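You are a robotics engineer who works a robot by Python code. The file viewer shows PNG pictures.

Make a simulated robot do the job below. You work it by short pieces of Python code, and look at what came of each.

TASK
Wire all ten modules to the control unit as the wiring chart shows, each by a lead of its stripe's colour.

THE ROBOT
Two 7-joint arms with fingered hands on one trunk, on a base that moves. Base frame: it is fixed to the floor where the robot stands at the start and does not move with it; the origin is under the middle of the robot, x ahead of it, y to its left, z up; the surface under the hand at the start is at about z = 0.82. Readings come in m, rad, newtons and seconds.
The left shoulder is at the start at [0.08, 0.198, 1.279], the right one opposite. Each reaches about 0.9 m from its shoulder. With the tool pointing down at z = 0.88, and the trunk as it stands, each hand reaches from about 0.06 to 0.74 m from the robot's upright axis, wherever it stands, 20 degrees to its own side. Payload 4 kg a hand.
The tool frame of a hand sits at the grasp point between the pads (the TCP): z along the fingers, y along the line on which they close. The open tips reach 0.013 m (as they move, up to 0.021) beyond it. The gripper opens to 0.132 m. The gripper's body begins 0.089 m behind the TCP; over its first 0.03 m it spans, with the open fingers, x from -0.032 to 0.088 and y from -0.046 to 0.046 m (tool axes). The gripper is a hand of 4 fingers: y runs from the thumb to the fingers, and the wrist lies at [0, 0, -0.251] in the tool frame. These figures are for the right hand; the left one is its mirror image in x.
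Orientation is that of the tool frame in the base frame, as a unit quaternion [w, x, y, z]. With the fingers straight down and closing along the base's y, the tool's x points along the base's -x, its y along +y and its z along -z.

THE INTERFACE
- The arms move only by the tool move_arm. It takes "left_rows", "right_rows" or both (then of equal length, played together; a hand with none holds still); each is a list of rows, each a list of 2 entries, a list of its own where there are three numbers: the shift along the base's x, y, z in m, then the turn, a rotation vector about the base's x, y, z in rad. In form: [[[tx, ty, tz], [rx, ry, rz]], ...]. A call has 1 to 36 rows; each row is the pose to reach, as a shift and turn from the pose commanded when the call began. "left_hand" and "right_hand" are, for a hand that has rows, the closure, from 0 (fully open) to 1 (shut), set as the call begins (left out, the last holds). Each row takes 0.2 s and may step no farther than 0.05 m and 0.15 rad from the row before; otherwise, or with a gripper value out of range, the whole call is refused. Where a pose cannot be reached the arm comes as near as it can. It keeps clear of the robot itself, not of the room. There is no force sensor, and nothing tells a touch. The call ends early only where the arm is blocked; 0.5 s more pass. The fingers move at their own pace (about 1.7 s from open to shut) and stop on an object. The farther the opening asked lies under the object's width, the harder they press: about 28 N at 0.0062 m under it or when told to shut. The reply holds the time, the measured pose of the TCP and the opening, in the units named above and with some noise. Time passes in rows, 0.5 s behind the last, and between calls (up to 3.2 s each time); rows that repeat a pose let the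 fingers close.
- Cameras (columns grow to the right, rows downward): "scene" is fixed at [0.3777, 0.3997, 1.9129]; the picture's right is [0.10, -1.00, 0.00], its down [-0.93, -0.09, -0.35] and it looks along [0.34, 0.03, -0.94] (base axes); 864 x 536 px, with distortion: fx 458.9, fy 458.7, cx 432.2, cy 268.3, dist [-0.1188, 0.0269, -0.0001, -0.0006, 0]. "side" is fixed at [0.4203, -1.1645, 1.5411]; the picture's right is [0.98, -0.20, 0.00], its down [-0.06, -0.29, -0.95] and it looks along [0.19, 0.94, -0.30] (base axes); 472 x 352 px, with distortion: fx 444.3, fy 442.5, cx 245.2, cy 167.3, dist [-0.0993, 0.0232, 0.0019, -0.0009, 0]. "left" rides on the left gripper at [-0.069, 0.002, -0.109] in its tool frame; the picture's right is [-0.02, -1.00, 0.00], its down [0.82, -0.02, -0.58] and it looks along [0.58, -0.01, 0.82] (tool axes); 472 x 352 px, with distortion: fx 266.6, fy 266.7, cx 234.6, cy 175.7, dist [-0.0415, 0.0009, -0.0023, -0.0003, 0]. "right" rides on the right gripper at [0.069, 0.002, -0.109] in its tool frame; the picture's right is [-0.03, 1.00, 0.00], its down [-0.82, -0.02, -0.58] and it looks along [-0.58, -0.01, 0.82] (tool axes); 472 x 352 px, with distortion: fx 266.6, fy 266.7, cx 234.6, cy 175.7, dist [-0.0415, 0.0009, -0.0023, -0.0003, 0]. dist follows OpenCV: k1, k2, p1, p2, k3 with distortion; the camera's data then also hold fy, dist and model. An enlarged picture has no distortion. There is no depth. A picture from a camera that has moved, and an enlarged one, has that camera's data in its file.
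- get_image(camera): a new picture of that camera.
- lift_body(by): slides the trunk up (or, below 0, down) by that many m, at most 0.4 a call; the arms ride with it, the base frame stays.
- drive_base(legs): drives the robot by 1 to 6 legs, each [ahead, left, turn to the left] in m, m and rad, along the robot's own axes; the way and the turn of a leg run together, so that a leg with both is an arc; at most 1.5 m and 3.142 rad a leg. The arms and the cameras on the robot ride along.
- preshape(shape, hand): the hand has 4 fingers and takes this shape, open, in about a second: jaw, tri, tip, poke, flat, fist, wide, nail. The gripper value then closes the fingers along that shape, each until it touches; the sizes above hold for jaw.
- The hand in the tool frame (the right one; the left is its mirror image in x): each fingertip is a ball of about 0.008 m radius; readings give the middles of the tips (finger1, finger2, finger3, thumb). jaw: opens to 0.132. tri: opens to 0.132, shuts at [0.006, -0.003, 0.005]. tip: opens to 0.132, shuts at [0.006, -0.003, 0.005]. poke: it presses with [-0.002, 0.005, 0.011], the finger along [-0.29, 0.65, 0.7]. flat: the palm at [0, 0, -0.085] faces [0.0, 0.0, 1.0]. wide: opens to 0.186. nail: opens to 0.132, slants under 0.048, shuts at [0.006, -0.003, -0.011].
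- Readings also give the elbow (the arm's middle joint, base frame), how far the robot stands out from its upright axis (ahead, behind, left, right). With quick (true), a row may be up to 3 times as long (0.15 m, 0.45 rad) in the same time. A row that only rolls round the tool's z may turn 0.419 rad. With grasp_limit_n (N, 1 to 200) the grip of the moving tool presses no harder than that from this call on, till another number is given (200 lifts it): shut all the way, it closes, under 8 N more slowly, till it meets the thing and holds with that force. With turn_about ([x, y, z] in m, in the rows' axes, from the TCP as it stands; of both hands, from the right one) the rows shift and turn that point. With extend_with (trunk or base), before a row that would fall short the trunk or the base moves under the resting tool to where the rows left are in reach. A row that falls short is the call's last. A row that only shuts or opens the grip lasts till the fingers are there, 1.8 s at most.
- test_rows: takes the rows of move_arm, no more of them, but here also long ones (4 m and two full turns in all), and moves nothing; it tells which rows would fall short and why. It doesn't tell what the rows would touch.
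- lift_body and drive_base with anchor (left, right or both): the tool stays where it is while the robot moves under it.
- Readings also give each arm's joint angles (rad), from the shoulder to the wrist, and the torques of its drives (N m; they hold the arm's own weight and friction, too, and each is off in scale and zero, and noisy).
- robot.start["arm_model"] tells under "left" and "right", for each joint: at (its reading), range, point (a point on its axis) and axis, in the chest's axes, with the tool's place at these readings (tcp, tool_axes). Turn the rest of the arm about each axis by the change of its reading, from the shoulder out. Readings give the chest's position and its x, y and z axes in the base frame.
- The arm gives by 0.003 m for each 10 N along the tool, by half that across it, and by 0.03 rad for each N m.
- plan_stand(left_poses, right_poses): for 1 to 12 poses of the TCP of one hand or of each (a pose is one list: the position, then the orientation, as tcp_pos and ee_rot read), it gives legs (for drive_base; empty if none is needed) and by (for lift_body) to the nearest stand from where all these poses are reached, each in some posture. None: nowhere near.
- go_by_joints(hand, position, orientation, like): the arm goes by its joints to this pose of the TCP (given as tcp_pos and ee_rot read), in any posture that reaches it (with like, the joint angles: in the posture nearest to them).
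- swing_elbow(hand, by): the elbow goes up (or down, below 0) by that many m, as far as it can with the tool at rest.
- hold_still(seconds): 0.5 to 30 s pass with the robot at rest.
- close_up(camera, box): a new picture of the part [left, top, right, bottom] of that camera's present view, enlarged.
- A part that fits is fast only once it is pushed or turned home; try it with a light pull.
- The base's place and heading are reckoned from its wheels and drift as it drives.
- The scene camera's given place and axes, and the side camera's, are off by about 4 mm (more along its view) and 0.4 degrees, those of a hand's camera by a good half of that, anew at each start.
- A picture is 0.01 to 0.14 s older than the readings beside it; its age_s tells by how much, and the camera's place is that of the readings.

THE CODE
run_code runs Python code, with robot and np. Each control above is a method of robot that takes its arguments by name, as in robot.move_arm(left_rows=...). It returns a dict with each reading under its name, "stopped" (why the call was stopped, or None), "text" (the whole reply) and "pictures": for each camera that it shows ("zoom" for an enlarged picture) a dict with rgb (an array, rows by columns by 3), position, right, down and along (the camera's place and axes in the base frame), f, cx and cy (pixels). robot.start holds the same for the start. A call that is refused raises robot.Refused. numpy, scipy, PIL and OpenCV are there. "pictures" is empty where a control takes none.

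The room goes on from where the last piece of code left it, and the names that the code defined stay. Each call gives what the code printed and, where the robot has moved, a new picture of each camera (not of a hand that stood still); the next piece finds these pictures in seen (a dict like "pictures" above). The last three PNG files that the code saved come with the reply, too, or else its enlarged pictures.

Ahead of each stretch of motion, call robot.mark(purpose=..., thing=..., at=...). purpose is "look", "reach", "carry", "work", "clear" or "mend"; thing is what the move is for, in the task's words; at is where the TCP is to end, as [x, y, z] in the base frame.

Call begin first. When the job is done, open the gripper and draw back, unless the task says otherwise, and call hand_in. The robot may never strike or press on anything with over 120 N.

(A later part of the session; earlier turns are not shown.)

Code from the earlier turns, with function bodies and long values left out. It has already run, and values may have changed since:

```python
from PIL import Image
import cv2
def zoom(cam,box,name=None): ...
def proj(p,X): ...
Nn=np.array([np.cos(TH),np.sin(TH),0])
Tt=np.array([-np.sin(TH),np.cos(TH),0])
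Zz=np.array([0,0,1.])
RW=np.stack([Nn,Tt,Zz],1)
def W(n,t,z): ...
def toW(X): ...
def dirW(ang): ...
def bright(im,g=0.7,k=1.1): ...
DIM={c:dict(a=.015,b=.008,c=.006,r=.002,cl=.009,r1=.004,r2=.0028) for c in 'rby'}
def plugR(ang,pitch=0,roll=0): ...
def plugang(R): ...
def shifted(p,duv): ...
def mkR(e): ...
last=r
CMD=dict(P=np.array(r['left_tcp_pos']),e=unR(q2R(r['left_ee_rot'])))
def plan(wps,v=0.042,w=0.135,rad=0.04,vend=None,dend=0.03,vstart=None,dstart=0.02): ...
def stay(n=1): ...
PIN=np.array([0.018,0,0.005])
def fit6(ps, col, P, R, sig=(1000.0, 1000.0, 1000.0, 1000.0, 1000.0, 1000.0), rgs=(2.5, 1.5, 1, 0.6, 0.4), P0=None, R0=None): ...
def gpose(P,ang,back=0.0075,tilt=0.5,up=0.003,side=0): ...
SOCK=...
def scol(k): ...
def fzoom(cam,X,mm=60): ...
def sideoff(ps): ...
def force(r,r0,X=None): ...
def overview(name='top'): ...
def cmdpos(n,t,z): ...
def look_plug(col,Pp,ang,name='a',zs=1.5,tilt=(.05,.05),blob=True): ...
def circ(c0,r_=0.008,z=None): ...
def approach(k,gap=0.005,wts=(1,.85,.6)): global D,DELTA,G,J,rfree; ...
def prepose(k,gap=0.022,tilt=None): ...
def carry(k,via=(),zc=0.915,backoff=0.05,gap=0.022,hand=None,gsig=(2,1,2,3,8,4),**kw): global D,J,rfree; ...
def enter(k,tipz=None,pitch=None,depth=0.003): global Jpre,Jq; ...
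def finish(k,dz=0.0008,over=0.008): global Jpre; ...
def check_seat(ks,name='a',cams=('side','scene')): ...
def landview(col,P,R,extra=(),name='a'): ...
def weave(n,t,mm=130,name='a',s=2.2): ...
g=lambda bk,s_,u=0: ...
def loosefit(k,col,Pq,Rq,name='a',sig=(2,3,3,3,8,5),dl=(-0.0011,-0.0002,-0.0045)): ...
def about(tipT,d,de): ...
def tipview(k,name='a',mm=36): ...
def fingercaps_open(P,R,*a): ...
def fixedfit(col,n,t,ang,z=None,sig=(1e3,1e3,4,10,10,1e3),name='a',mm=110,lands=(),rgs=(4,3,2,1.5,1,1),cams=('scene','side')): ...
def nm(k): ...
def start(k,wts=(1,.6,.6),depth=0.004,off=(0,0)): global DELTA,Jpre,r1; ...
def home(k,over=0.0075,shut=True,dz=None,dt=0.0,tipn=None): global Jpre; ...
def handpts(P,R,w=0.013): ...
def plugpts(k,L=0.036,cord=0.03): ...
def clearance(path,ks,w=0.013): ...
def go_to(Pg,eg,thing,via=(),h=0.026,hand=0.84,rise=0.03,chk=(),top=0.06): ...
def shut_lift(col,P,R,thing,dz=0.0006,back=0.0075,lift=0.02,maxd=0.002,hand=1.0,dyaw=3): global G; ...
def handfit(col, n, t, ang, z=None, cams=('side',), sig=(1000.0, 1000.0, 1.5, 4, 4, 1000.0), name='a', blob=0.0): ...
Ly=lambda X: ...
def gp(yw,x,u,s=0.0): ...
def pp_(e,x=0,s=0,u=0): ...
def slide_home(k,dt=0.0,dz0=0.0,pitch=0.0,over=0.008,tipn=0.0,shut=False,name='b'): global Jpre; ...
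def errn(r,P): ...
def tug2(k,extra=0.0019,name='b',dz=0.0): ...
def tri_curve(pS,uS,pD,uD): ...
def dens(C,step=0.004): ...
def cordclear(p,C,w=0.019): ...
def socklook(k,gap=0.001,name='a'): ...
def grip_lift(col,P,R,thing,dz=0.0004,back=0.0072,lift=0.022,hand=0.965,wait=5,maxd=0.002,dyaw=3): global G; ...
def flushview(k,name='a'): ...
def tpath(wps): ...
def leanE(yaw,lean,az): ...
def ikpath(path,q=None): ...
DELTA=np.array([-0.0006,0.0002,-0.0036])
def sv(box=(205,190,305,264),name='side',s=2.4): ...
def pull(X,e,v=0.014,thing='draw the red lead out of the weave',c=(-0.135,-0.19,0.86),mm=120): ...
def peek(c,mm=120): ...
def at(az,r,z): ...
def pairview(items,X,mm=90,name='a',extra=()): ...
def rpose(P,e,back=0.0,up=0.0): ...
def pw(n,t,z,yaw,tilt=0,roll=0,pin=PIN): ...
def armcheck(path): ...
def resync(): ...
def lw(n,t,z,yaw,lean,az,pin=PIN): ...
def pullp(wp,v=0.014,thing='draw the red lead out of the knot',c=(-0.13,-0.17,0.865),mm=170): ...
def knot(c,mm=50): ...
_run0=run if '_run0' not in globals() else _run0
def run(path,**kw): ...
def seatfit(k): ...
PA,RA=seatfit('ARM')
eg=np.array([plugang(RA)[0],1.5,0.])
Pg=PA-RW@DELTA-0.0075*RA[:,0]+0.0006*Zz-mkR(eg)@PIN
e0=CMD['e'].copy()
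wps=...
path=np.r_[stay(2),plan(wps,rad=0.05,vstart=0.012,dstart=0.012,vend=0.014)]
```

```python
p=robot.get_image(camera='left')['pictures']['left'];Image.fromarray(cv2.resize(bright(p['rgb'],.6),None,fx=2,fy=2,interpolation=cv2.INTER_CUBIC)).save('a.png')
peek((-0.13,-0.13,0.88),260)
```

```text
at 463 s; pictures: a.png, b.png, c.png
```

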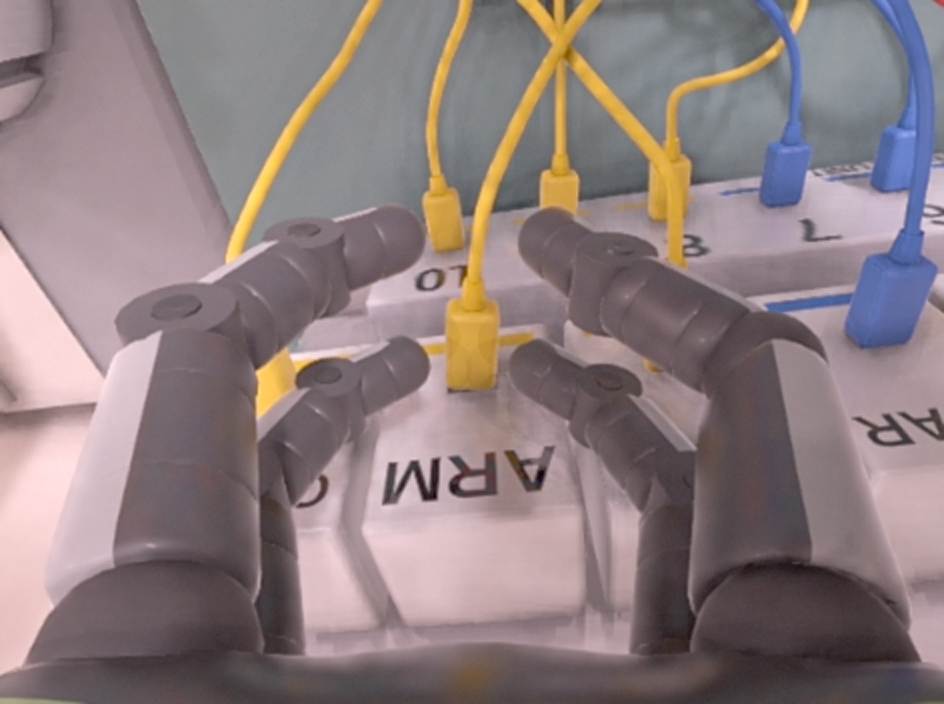

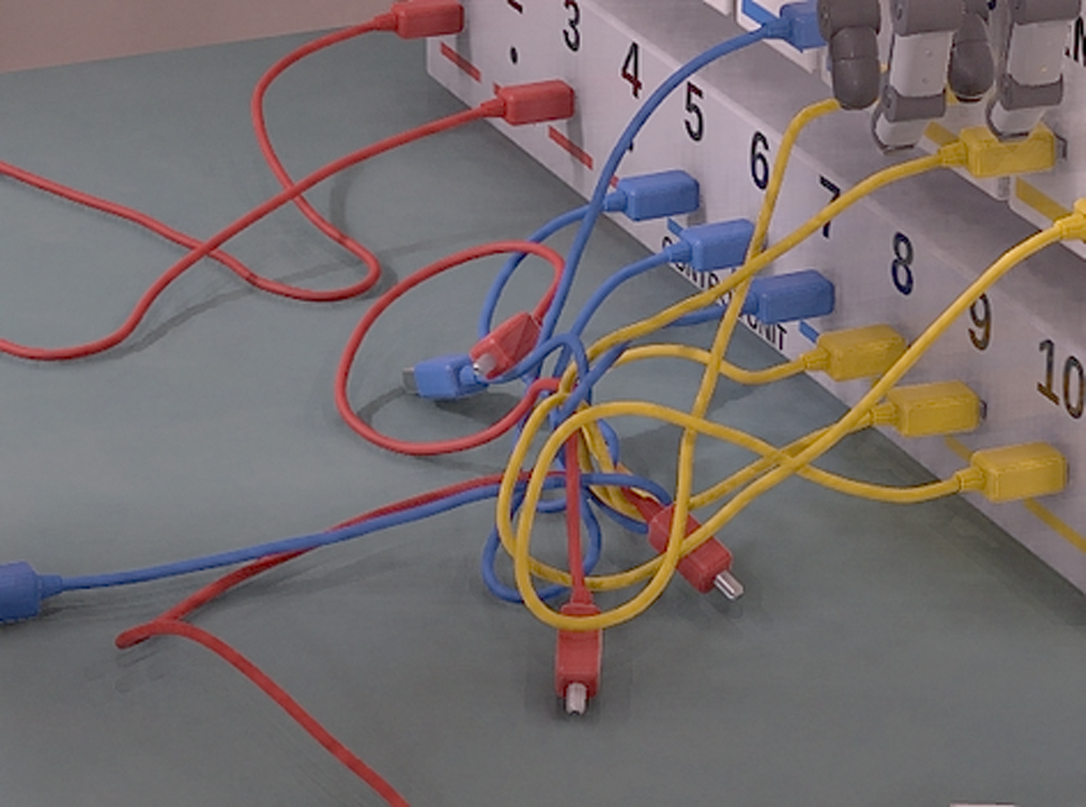

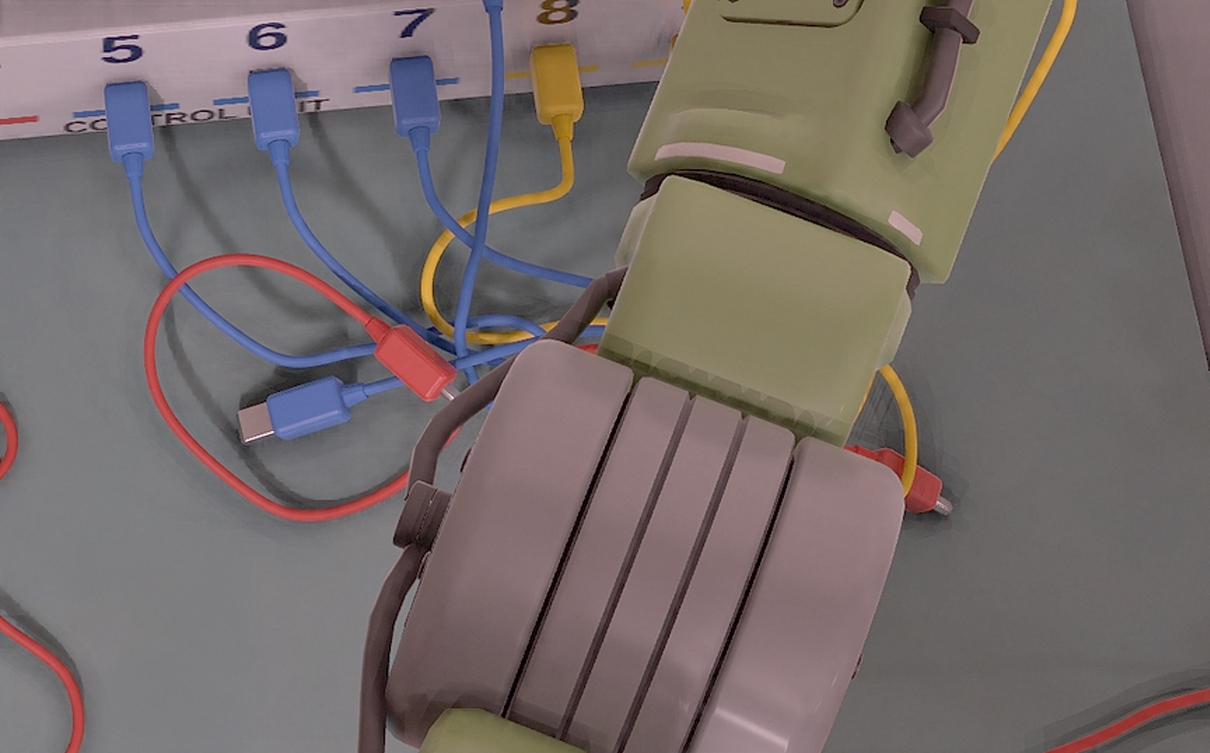

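```python
b=fzoom('side',W(-0.125,-0.15,0.88),110);Image.fromarray(cv2.resize(bright(b['rgb'],.55),None,fx=2.6,fy=2.6,interpolation=cv2.INTER_CUBIC)).save('a.png')
b=fzoom('side',W(-0.07,-0.19,0.95),130);Image.fromarray(cv2.resize(bright(b['rgb'],.55),None,fx=2.2,fy=2.2,interpolation=cv2.INTER_CUBIC)).save('b.png')
b=zoom('left',[200,0,380,135]);Image.fromarray(cv2.resize(bright(b['rgb'],.55),None,fx=2.2,fy=2.2,interpolation=cv2.INTER_CUBIC)).save('c.png')
```

```text
at 463 s; pictures: a.png, b.png, c.png
```

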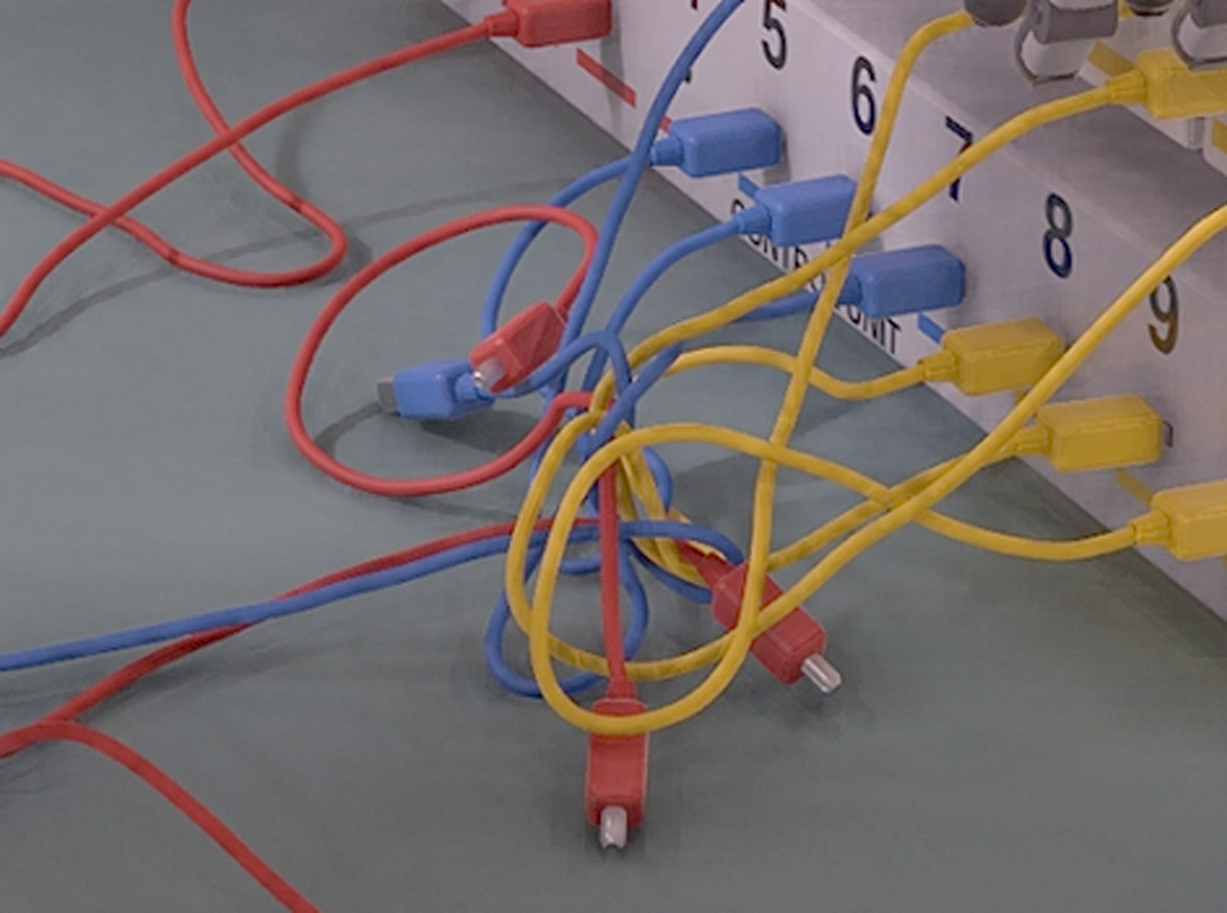

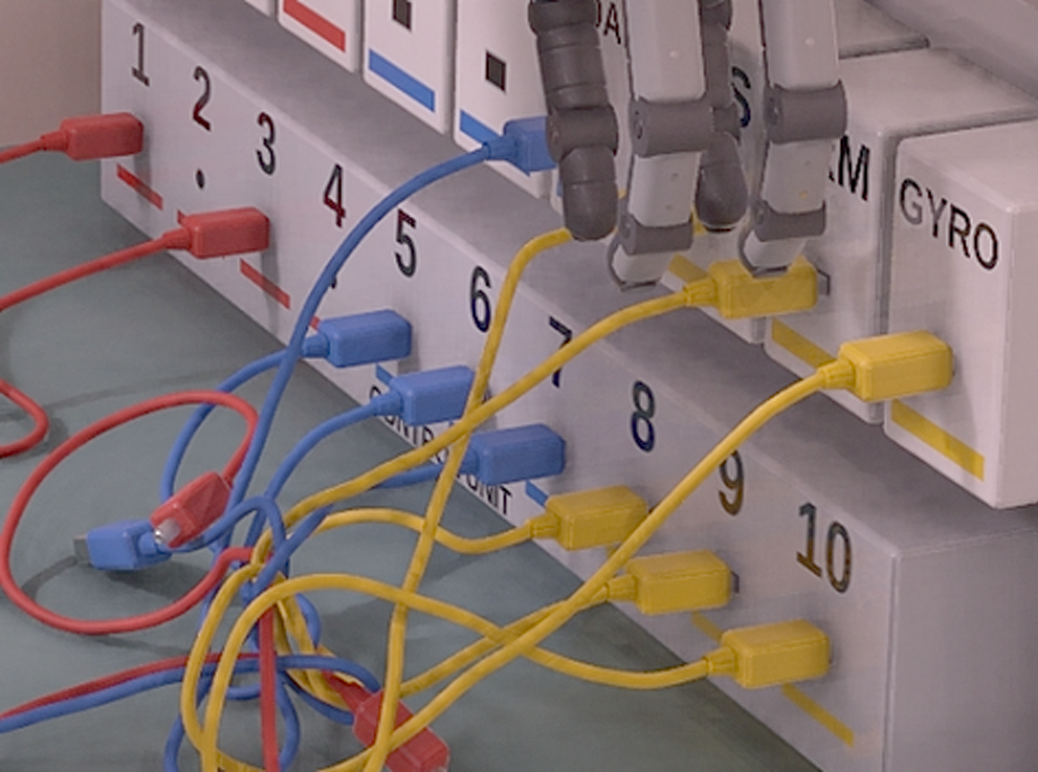

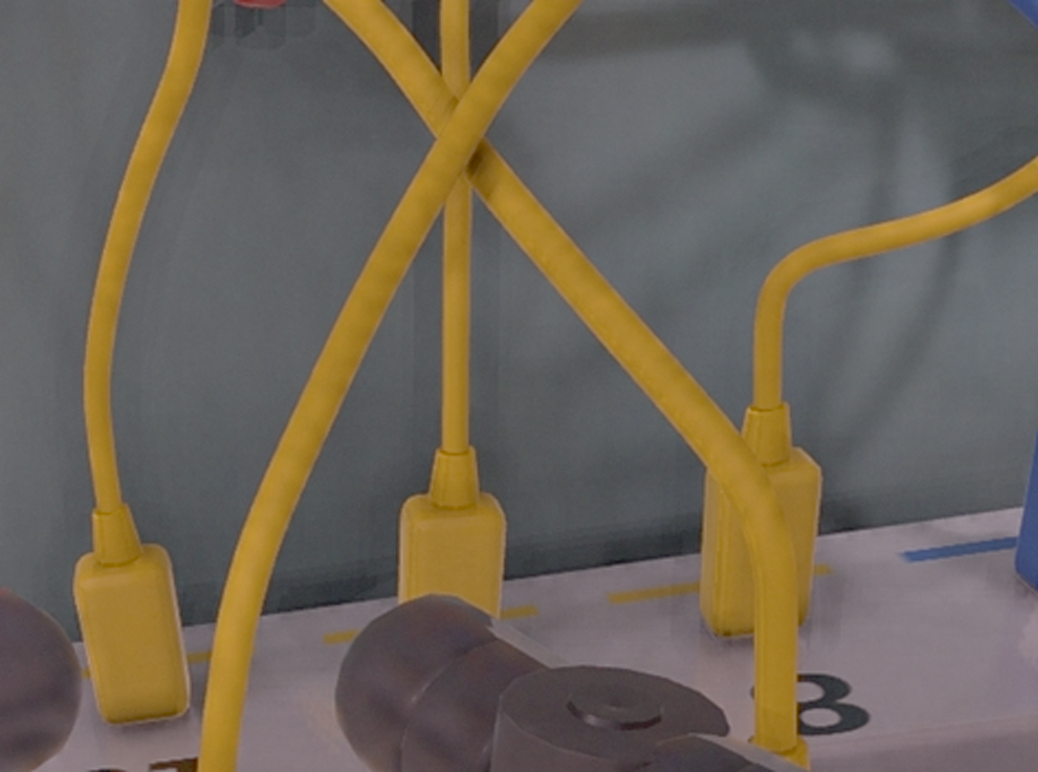

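```python
print(toW(Pg),eg)
robot.mark(purpose='mend',thing='yellow plug in module ARM, to undo the knot',at=Pg.tolist())
rfree=run(plan([(Pg,eg)],v=0.012))
r=run(np.r_[stay(5)],hand=1.0);print([t for t in r['left_fingertips']])
e2=np.array([-8,1.5,0.]);P2=Pg-0.022*dirW(-6)
robot.mark(purpose='mend',thing='draw the yellow plug out of module ARM',at=P2.tolist())
r=run(plan([(P2,e2)],v=0.005));print(force(r,rfree),r['left_fingertips'])
peek((-0.06,-0.2,0.96),150)
```

```text
[-0.0395 -0.2163  0.9937] [-10.6091   1.5      0.    ]
t 464.3 stop None W [-0.0376 -0.2149  0.9929] e [-10.48   1.37  -0.24] err mm [ 1.96  1.38 -0.83] w 0.0197 q [-0.045, 0.506, 0.829, 0.379, 0.703, -2.082, -0.553] cz 1.3888
t 466.0 stop None W [-0.0387 -0.2139  0.9927] e [-10.48   1.26  -0.24] err mm [ 0.84  2.42 -1.03] w 0.0 q [-0.044, 0.506, 0.829, 0.38, 0.703, -2.082, -0.553] cz 1.3888
[[-0.0177, 0.0047, 0.0052], [0.0182, 0.0136, 0.0047], [0.0183, -0.0128, 0.004], [-0.0195, -0.0024, 0.0036]]
t 467.9 stop None W [-0.0605 -0.2116  0.9938] e [-8.19  1.6  -0.16] err mm [0.95 2.42 0.07] w 0.0 q [-0.061, 0.375, 0.956, 0.414, 0.724, -2.126, -0.471] cz 1.3884
(array([ 1.4, -0.3, -2.6]), 0.7) [[-0.018, 0.0058, 0.005], [0.0182, 0.0136, 0.0047], [0.0183, -0.0128, 0.004], [-0.0181, -0.0019, 0.0047]]
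at 468 s; pictures: scene, left, side, b.png, c.png
```

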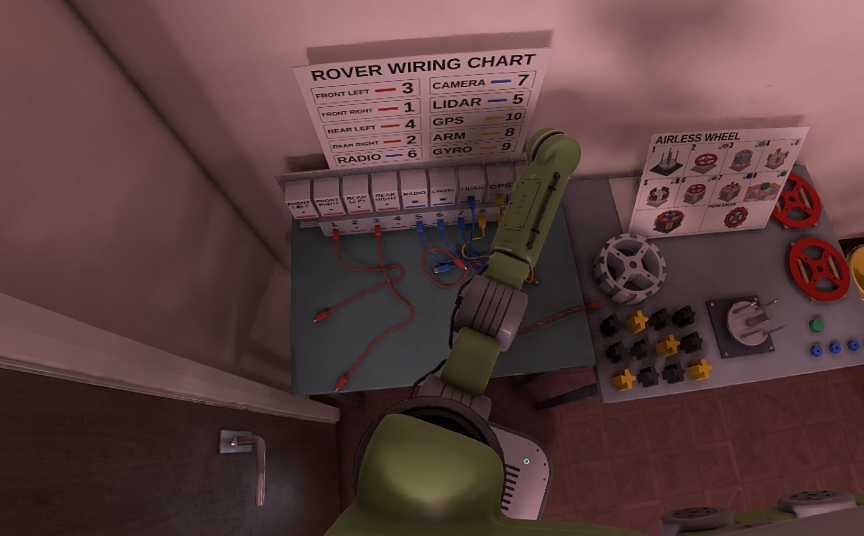

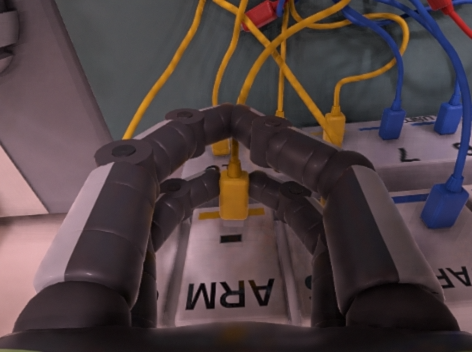

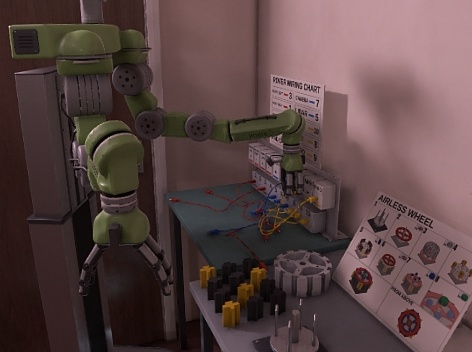

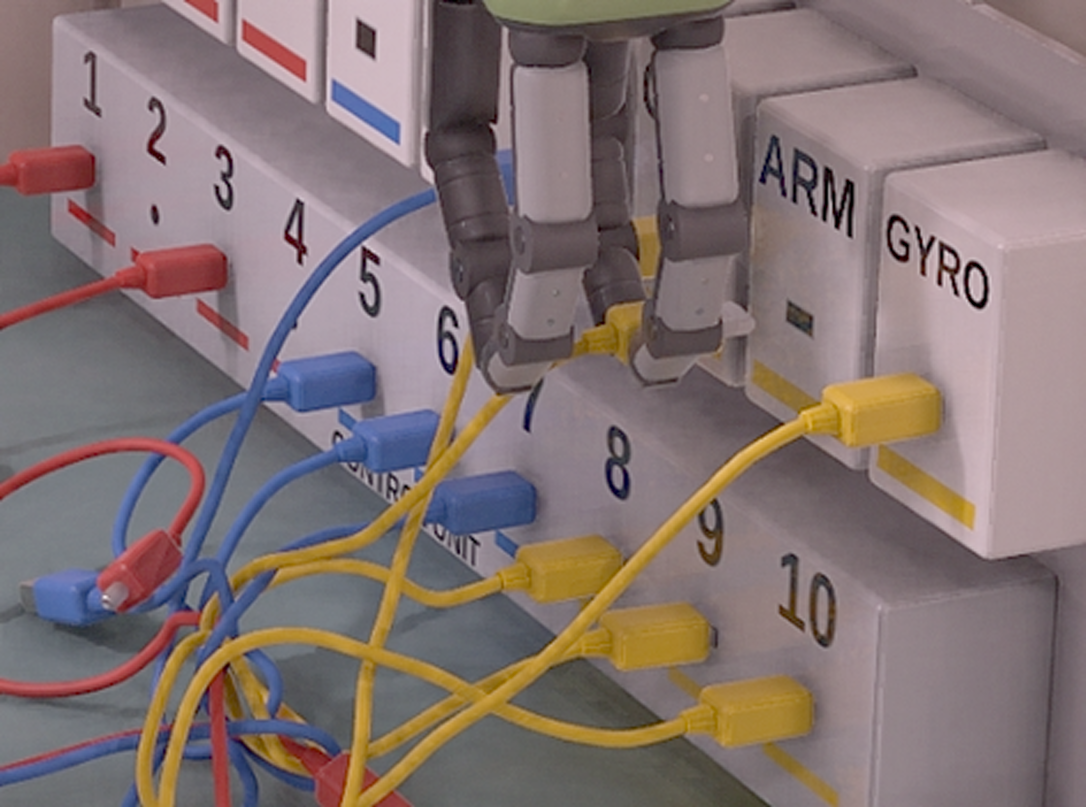

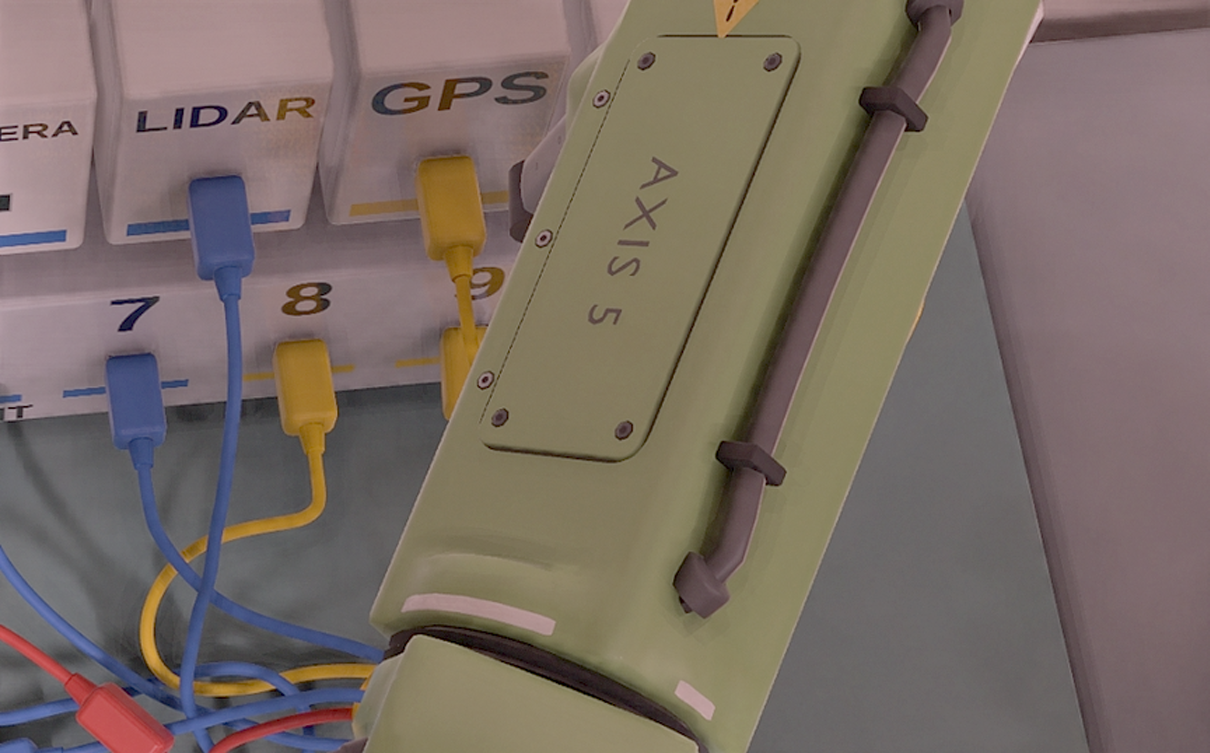

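```python
rfree=last
wps=[pw(-0.09,-0.195,1.025,20),pw(-0.155,-0.125,1.03,80),pw(-0.205,-0.085,0.995,120)]
path=plan(wps,v=0.035);print(len(path),armcheck(path)[-1].round(3),clearance(path,['GPS','LIDAR','GYRO']))
robot.mark(purpose='mend',thing='peel the yellow lead off the knot',at=path[-1,:3].tolist())
r=run(path,hand=0.965);print(r['left_fingertips'])
peek((-0.14,-0.13,0.90),200)
```

```text
20 [-0.012  0.193 -0.142] {'GPS': (np.float64(17.2), 0), 'LIDAR': (np.float64(70.5), 0), 'GYRO': (np.float64(33.6), 0)}
t 472.7 stop None W [-0.1951 -0.0991  1.0029] e [119.94   0.04  -0.36] err mm [ 0.32  1.65 -0.7 ] w 0.0048 q [0.028, -0.585, 1.681, 0.759, 0.871, -2.349, 1.82] cz 1.3889
[[-0.0182, 0.0103, 0.0055], [0.0179, 0.0124, 0.007], [0.0181, -0.0127, 0.006], [-0.0187, -0.0101, 0.0049]]
at 473 s; pictures: scene, left, side, b.png, c.png
```

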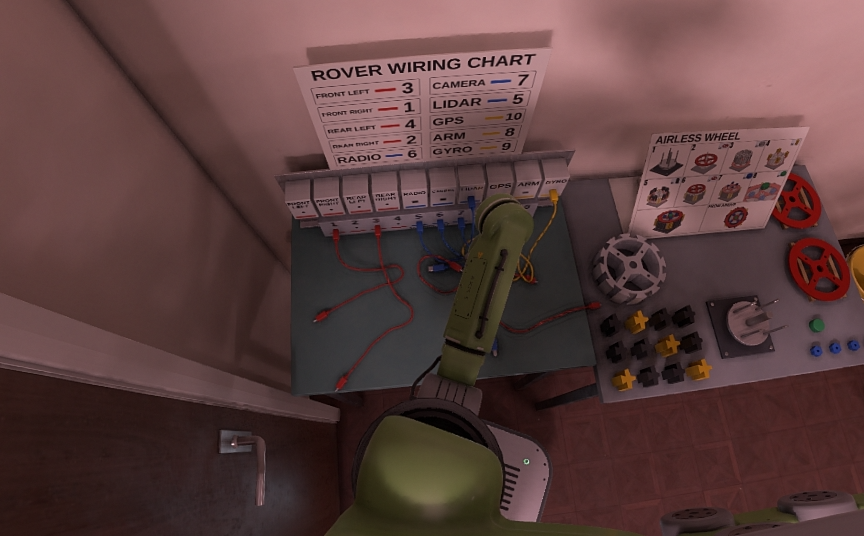

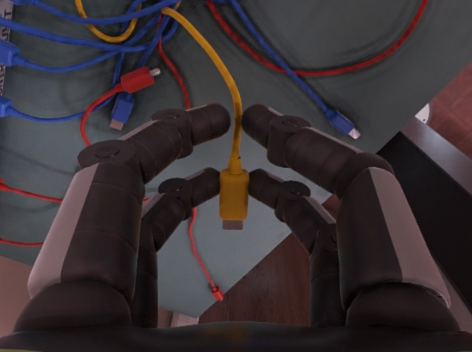

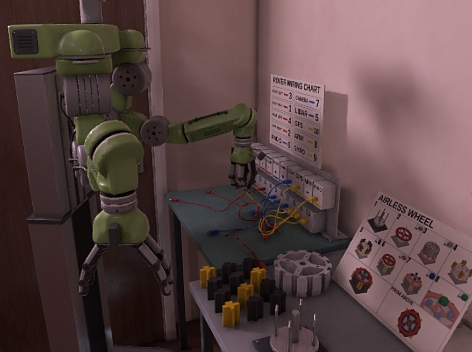

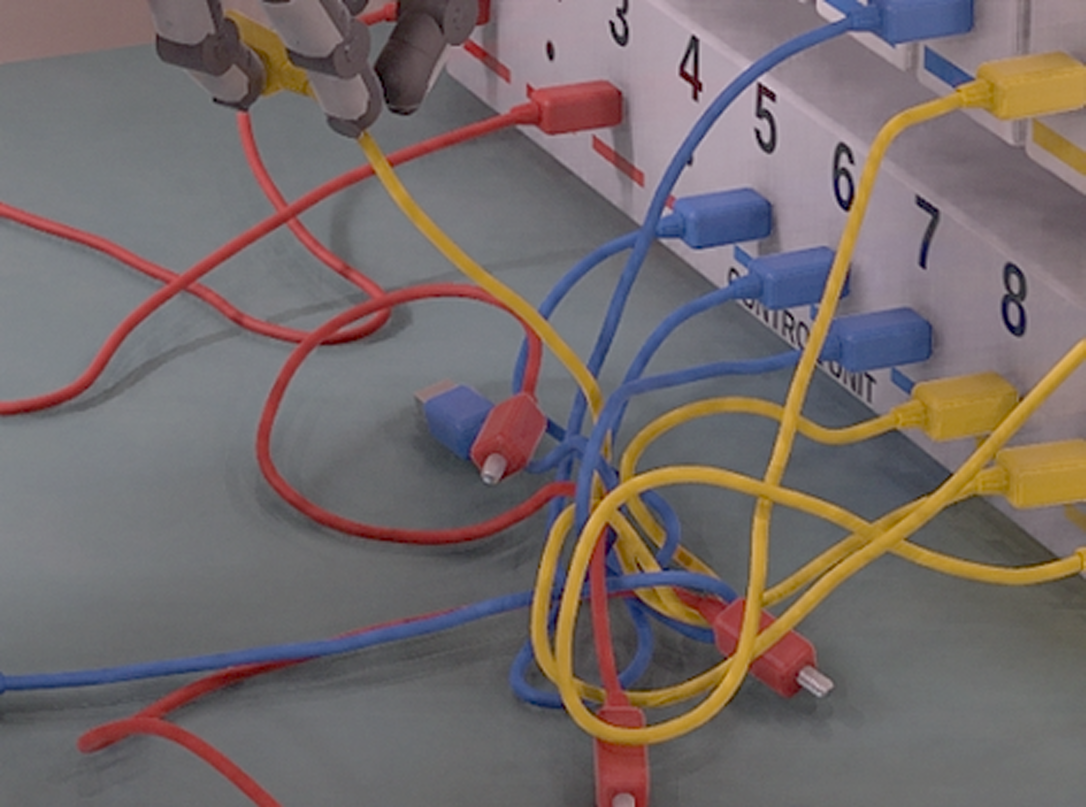

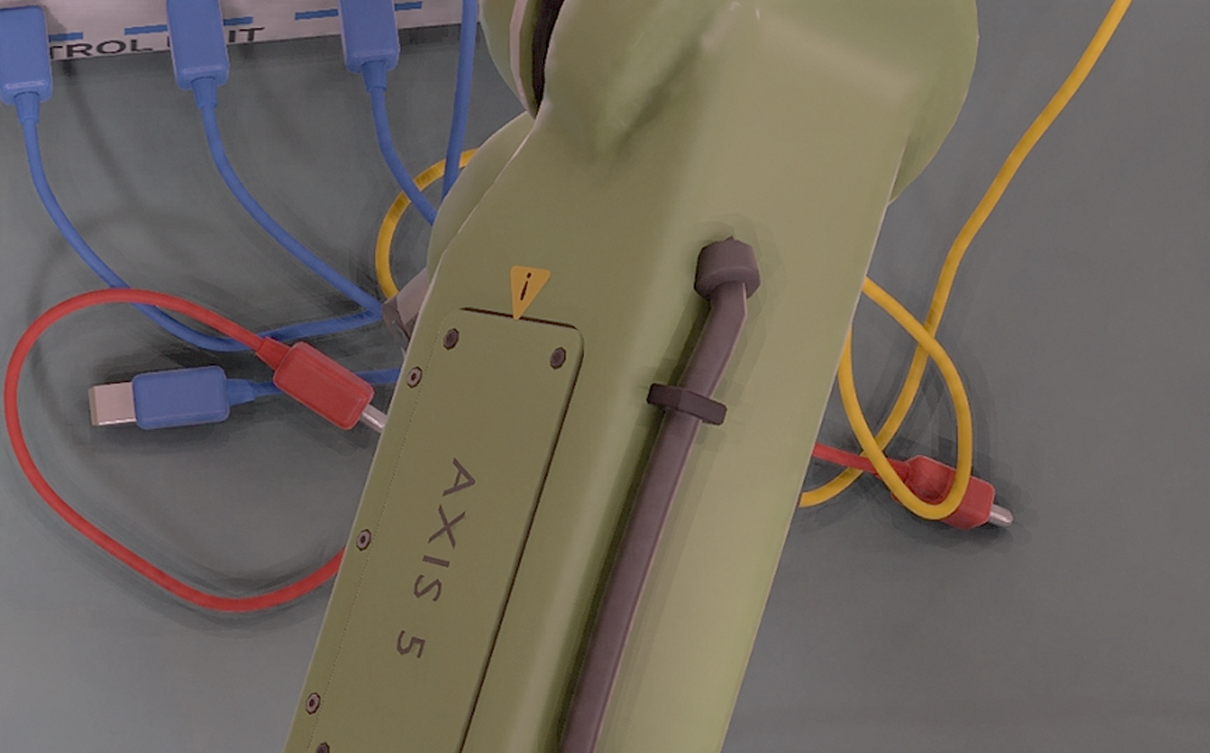

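```python
print(force(last,rfree))
knot((-0.128,-0.145,0.878),50)
b=zoom('left',[70,0,250,135]);Image.fromarray(cv2.resize(bright(b['rgb'],.55),None,fx=2.4,fy=2.4,interpolation=cv2.INTER_CUBIC)).save('c.png')
```

```text
(array([-2.5,  0.3, -2.1]), 9.8)
at 473 s; pictures: b.png, c.png
```

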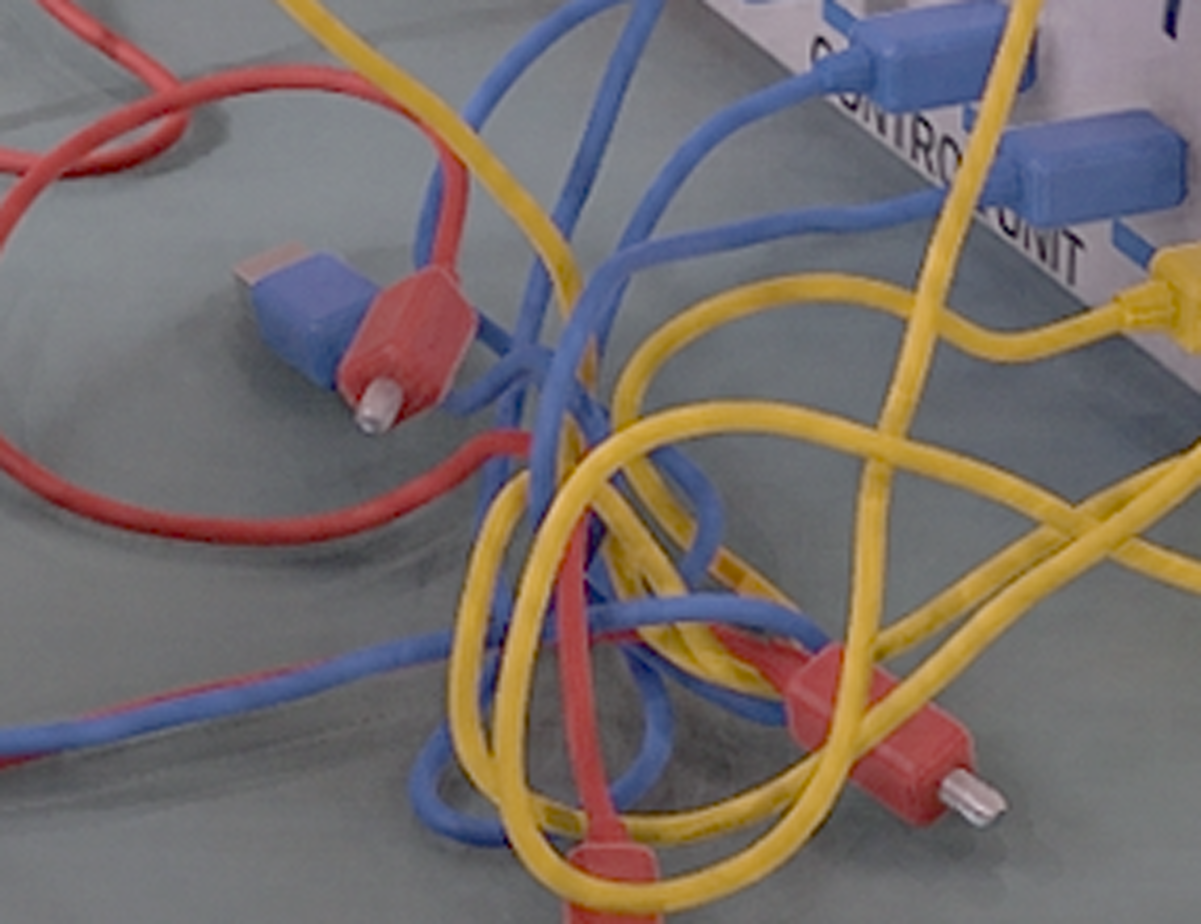

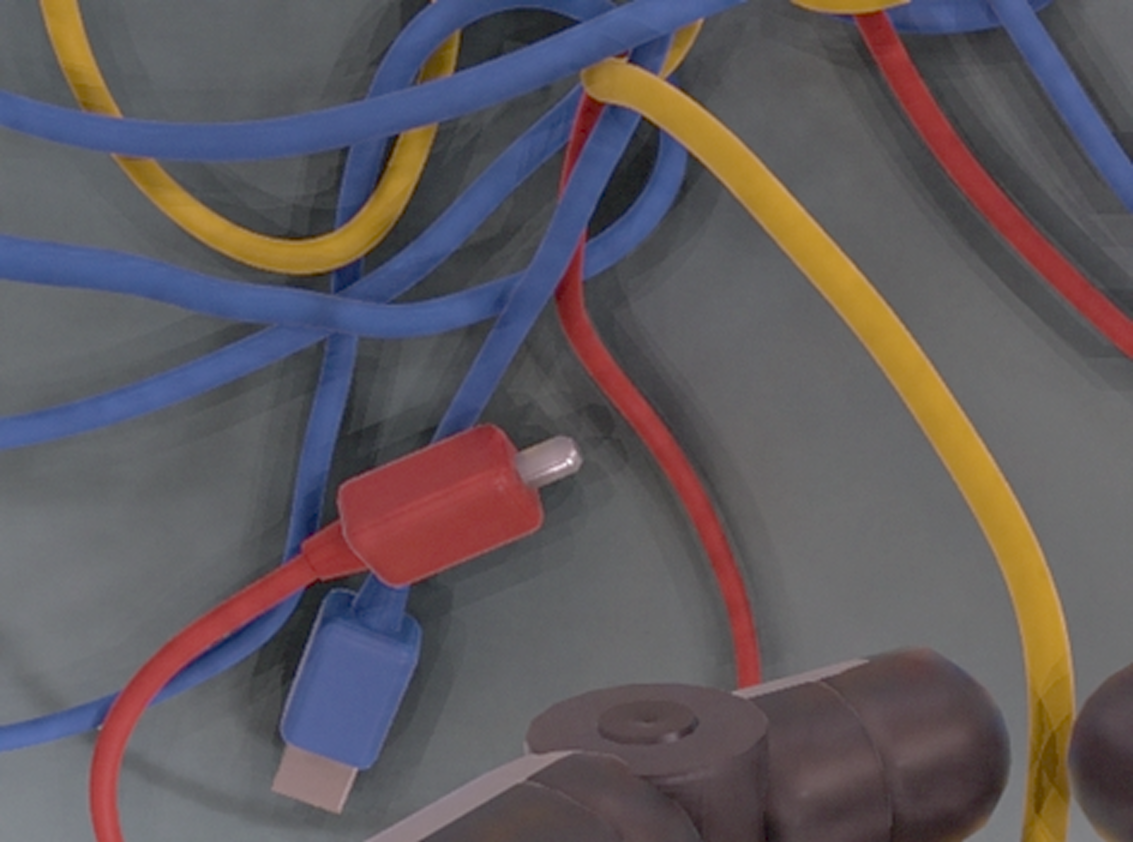

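```python
for lean in (0,10,15,20):
    wps=[lw(-0.245,-0.05,0.93,135,lean*0.8,160),lw(-0.268,-0.04,0.8475,142,lean,160)]
    path=plan(wps,v=0.035,vend=0.012);A=armcheck(path);print(lean,len(path),A[[len(A)//2,-1]].round(3),wps[-1][1].round(1))
```

```text
0 9 [[-0.041  0.184 -0.119]
 [-0.04   0.184 -0.12 ]] [142.  -0.   0.]
10 9 [[-0.019  0.186 -0.137]
 [-0.016  0.186 -0.139]] [141.7   9.5   3.1]
15 10 [[-0.005  0.188 -0.146]
 [-0.     0.188 -0.148]] [141.4  14.2   4.7]
20 10 [[ 0.011  0.189 -0.154]
 [ 0.017  0.19  -0.156]] [140.9  19.    6.4]
at 473 s; pictures: none, as the robot has not moved
```

```python
Pq,Rq=seatfit('GYRO')
wps=[lw(-0.245,-0.05,0.93,135,9,160),lw(-0.268,-0.04,0.8535,142,11,160)]
path=plan(wps,v=0.035,vend=0.012)
robot.mark(purpose='mend',thing='lay the yellow plug aside, off the knot',at=path[-1,:3].tolist())
run(path)
e0=CMD['e'].copy()
Pg,eg=gpose(cmdpos(*toW(Pq)),plugang(Rq)[0],back=0.0075,tilt=1.5,up=0.002)
print(toW(Pg),eg)
wps=[(CMD['P']+0.03*Zz,e0),lw(-0.235,-0.08,0.98,110,8,160),pw(-0.13,-0.22,1.07,40),(Pg+0.06*Zz-0.01*Nn,eg),(Pg+0.024*Zz,eg)]
path=np.r_[stay(2),plan(wps,rad=0.05,vstart=0.015,dstart=0.012,vend=0.015)];print(len(path),clearance(path[5:],['GYRO','GPS'],0.019))
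robot.mark(purpose='mend',thing='yellow plug in module GYRO, to undo the knot',at=Pg.tolist())
run(path,hand=0.84)
Pq,Rq=handfit('y',*toW(Pq)[:2],plugang(Rq)[0],z=toW(Pq)[2],sig=(3,3,1.5,2,4,4))
print('pinch in plug',(Rq.T@(Pg+mkR(eg)@PIN-Pq)*1e3).round(2))
peek((-0.17,-0.13,0.87),300)
```

```text
GYRO [-0.0135 -0.2879  0.9862] [-0.1  0.3 -0.5] 0.2 168
t 475.0 stop None W [-0.2514 -0.0507  0.8582] e [141.58  10.47   3.12] err mm [ 1.23  0.82 -0.54] w 0.0047 q [0.099, -0.616, 1.445, 0.667, 0.698, -2.073, 1.958] cz 1.3889
[-0.0385 -0.288   0.9963] [-0.1459  1.5     0.    ]
28 {'GYRO': (np.float64(14.4), 22), 'GPS': (np.float64(82.3), 22)}
t 481.6 stop None W [-0.0363 -0.2875  1.0205] e [-0.15  1.72 -0.05] err mm [2.26 0.58 0.21] w 0.021 q [-0.152, 0.815, 0.396, 0.555, 0.737, -2.161, -0.223] cz 1.3887
[-0.0157 -0.2873  0.9856] [-0.6  0.1 -0.3] {'med': 0.65, 'n': 204, 'sd': [0.12, 0.04, 0.13, 0.72, 0.65, 0.19]}
pinch in plug [-5.32 -0.68  2.56]
at 482 s; pictures: scene, left, side, a.png, b.png, c.png
```

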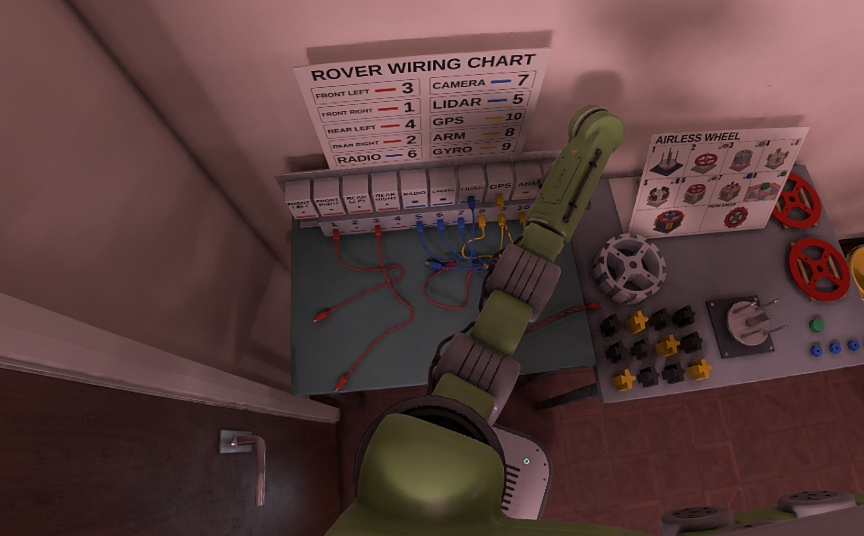

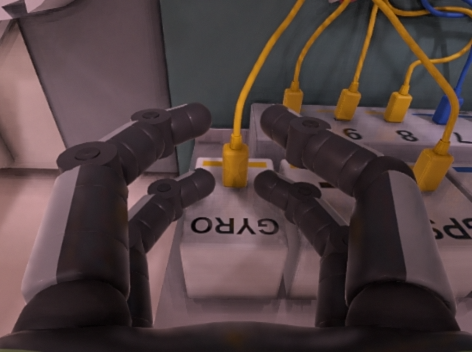

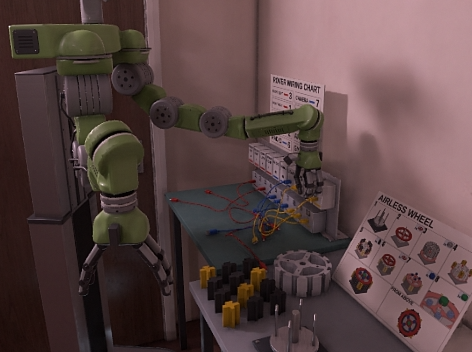

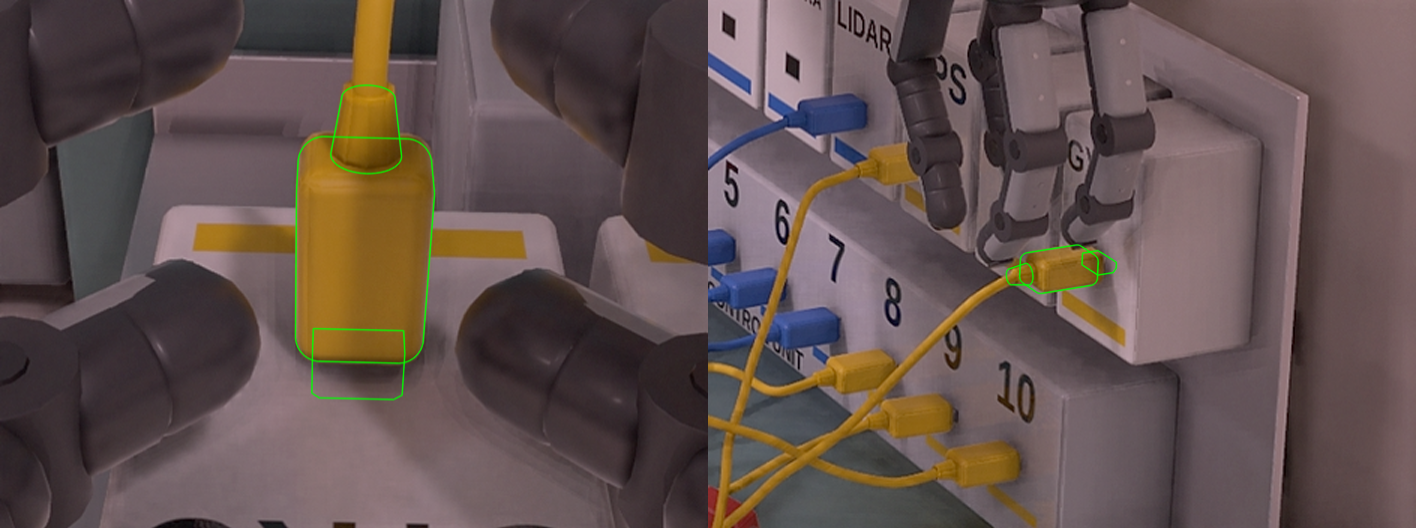

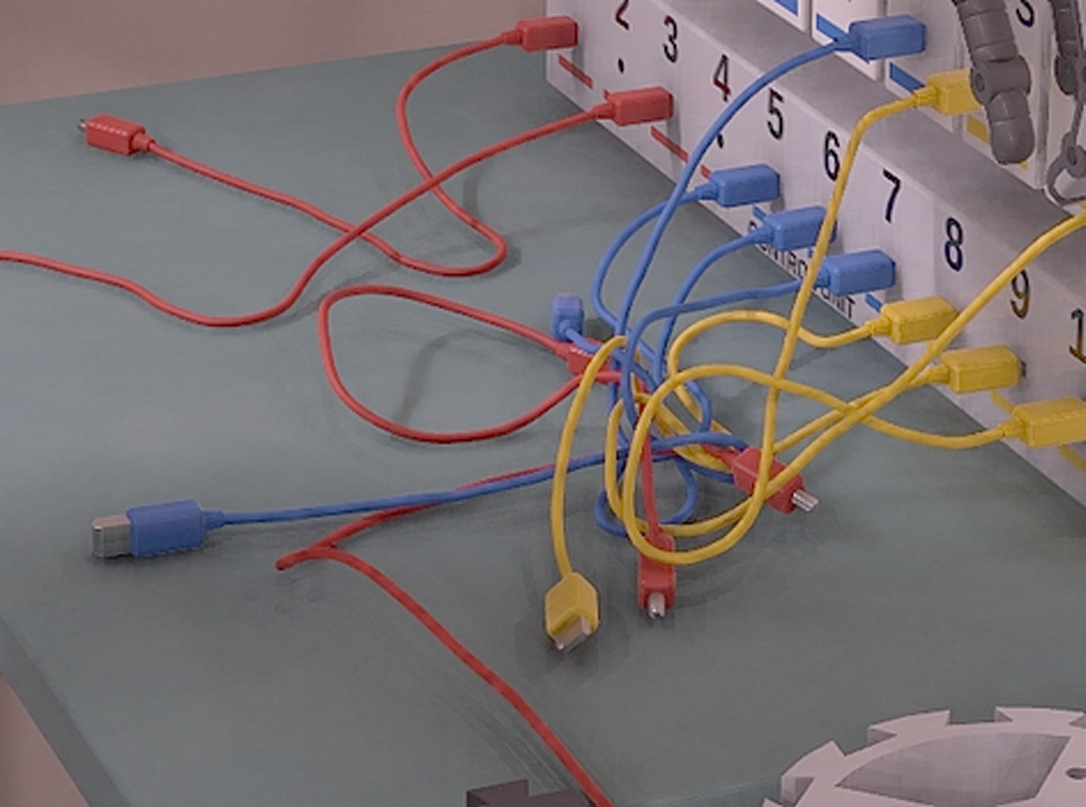

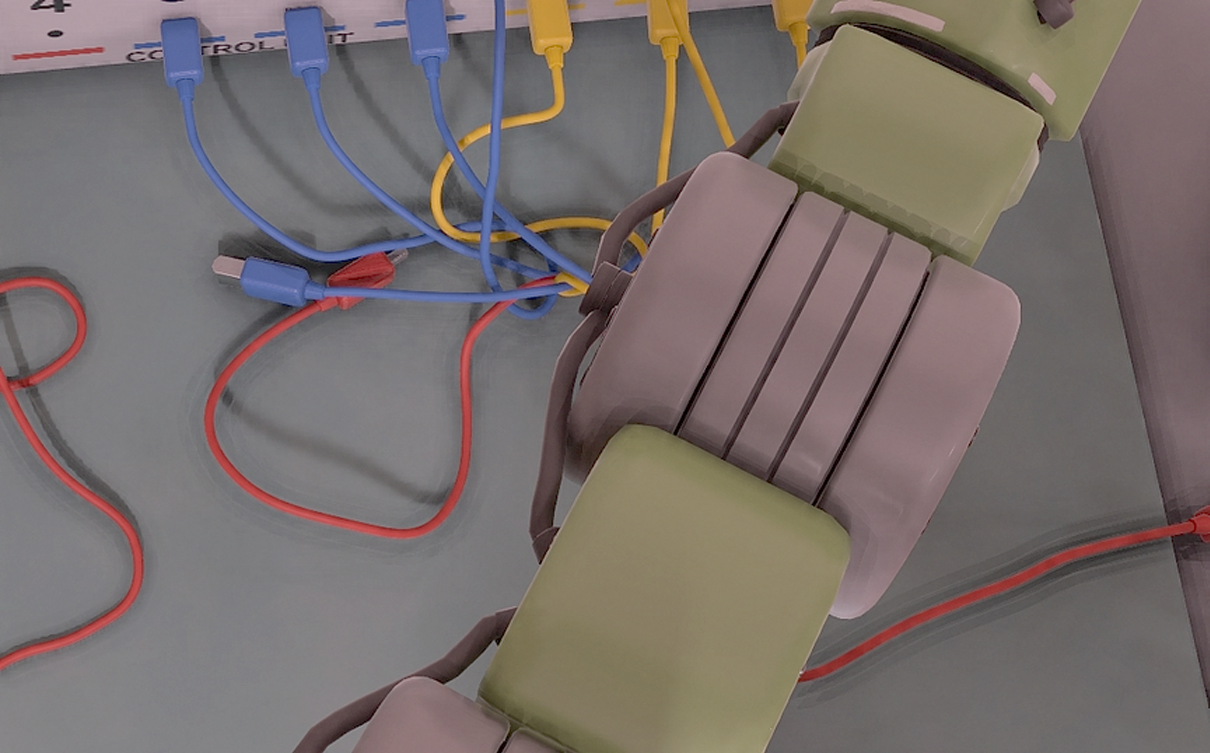

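```python
Pq,Rq=seatfit('LIDAR')
Pg,eg=gpose(cmdpos(*toW(Pq)),plugang(Rq)[0],back=0.0085,tilt=1.5,up=0.002)
print(toW(Pg),eg)
c=toW(CMD['P'])
wps=[(W(c[0]-0.005,c[1]+0.04,1.04),CMD['e']),(Pg+0.045*Zz-0.04*Tt-0.005*Nn,eg),(Pg+0.024*Zz,eg)]
path=plan(wps,rad=0.03,vend=0.02);print(len(path),clearance(path,['GYRO','GPS','LIDAR'],0.019))
robot.mark(purpose='mend',thing='blue plug in module LIDAR, to undo the knot',at=Pg.tolist())
run(path,hand=0.82)
Pq,Rq=handfit('b',*toW(Pq)[:2],plugang(Rq)[0],z=toW(Pq)[2],sig=(3,3,1.5,2,4,4))
print('pinch in plug',(Rq.T@(Pg+mkR(eg)@PIN-Pq)*1e3).round(2))
peek((-0.17,-0.13,0.87),260)
```

```text
LIDAR [-0.0136 -0.096   0.9863] [-0.7 -0.8 -2.1] 0.26 171
[-0.0396 -0.0959  0.9964] [-0.7125  1.5     0.    ]
9 {'GYRO': (np.float64(14.1), 0), 'GPS': (np.float64(26.0), 5), 'LIDAR': (np.float64(14.3), 7)}
t 483.7 stop None W [-0.0379 -0.0938  1.0198] e [-0.73  1.38 -0.01] err mm [ 1.7   2.11 -0.6 ] w 0.0235 q [0.161, 0.304, 0.846, 0.799, 0.969, -2.485, -0.321] cz 1.3887
[-0.0142 -0.0957  0.986 ] [-0.5  1.  -0.1] {'med': 0.41, 'n': 200, 'sd': [0.11, 0.04, 0.13, 0.7, 0.63, 0.17]}
pinch in plug [-7.81 -0.29  2.47]
at 484 s; pictures: scene, left, side, a.png, b.png, c.png
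```

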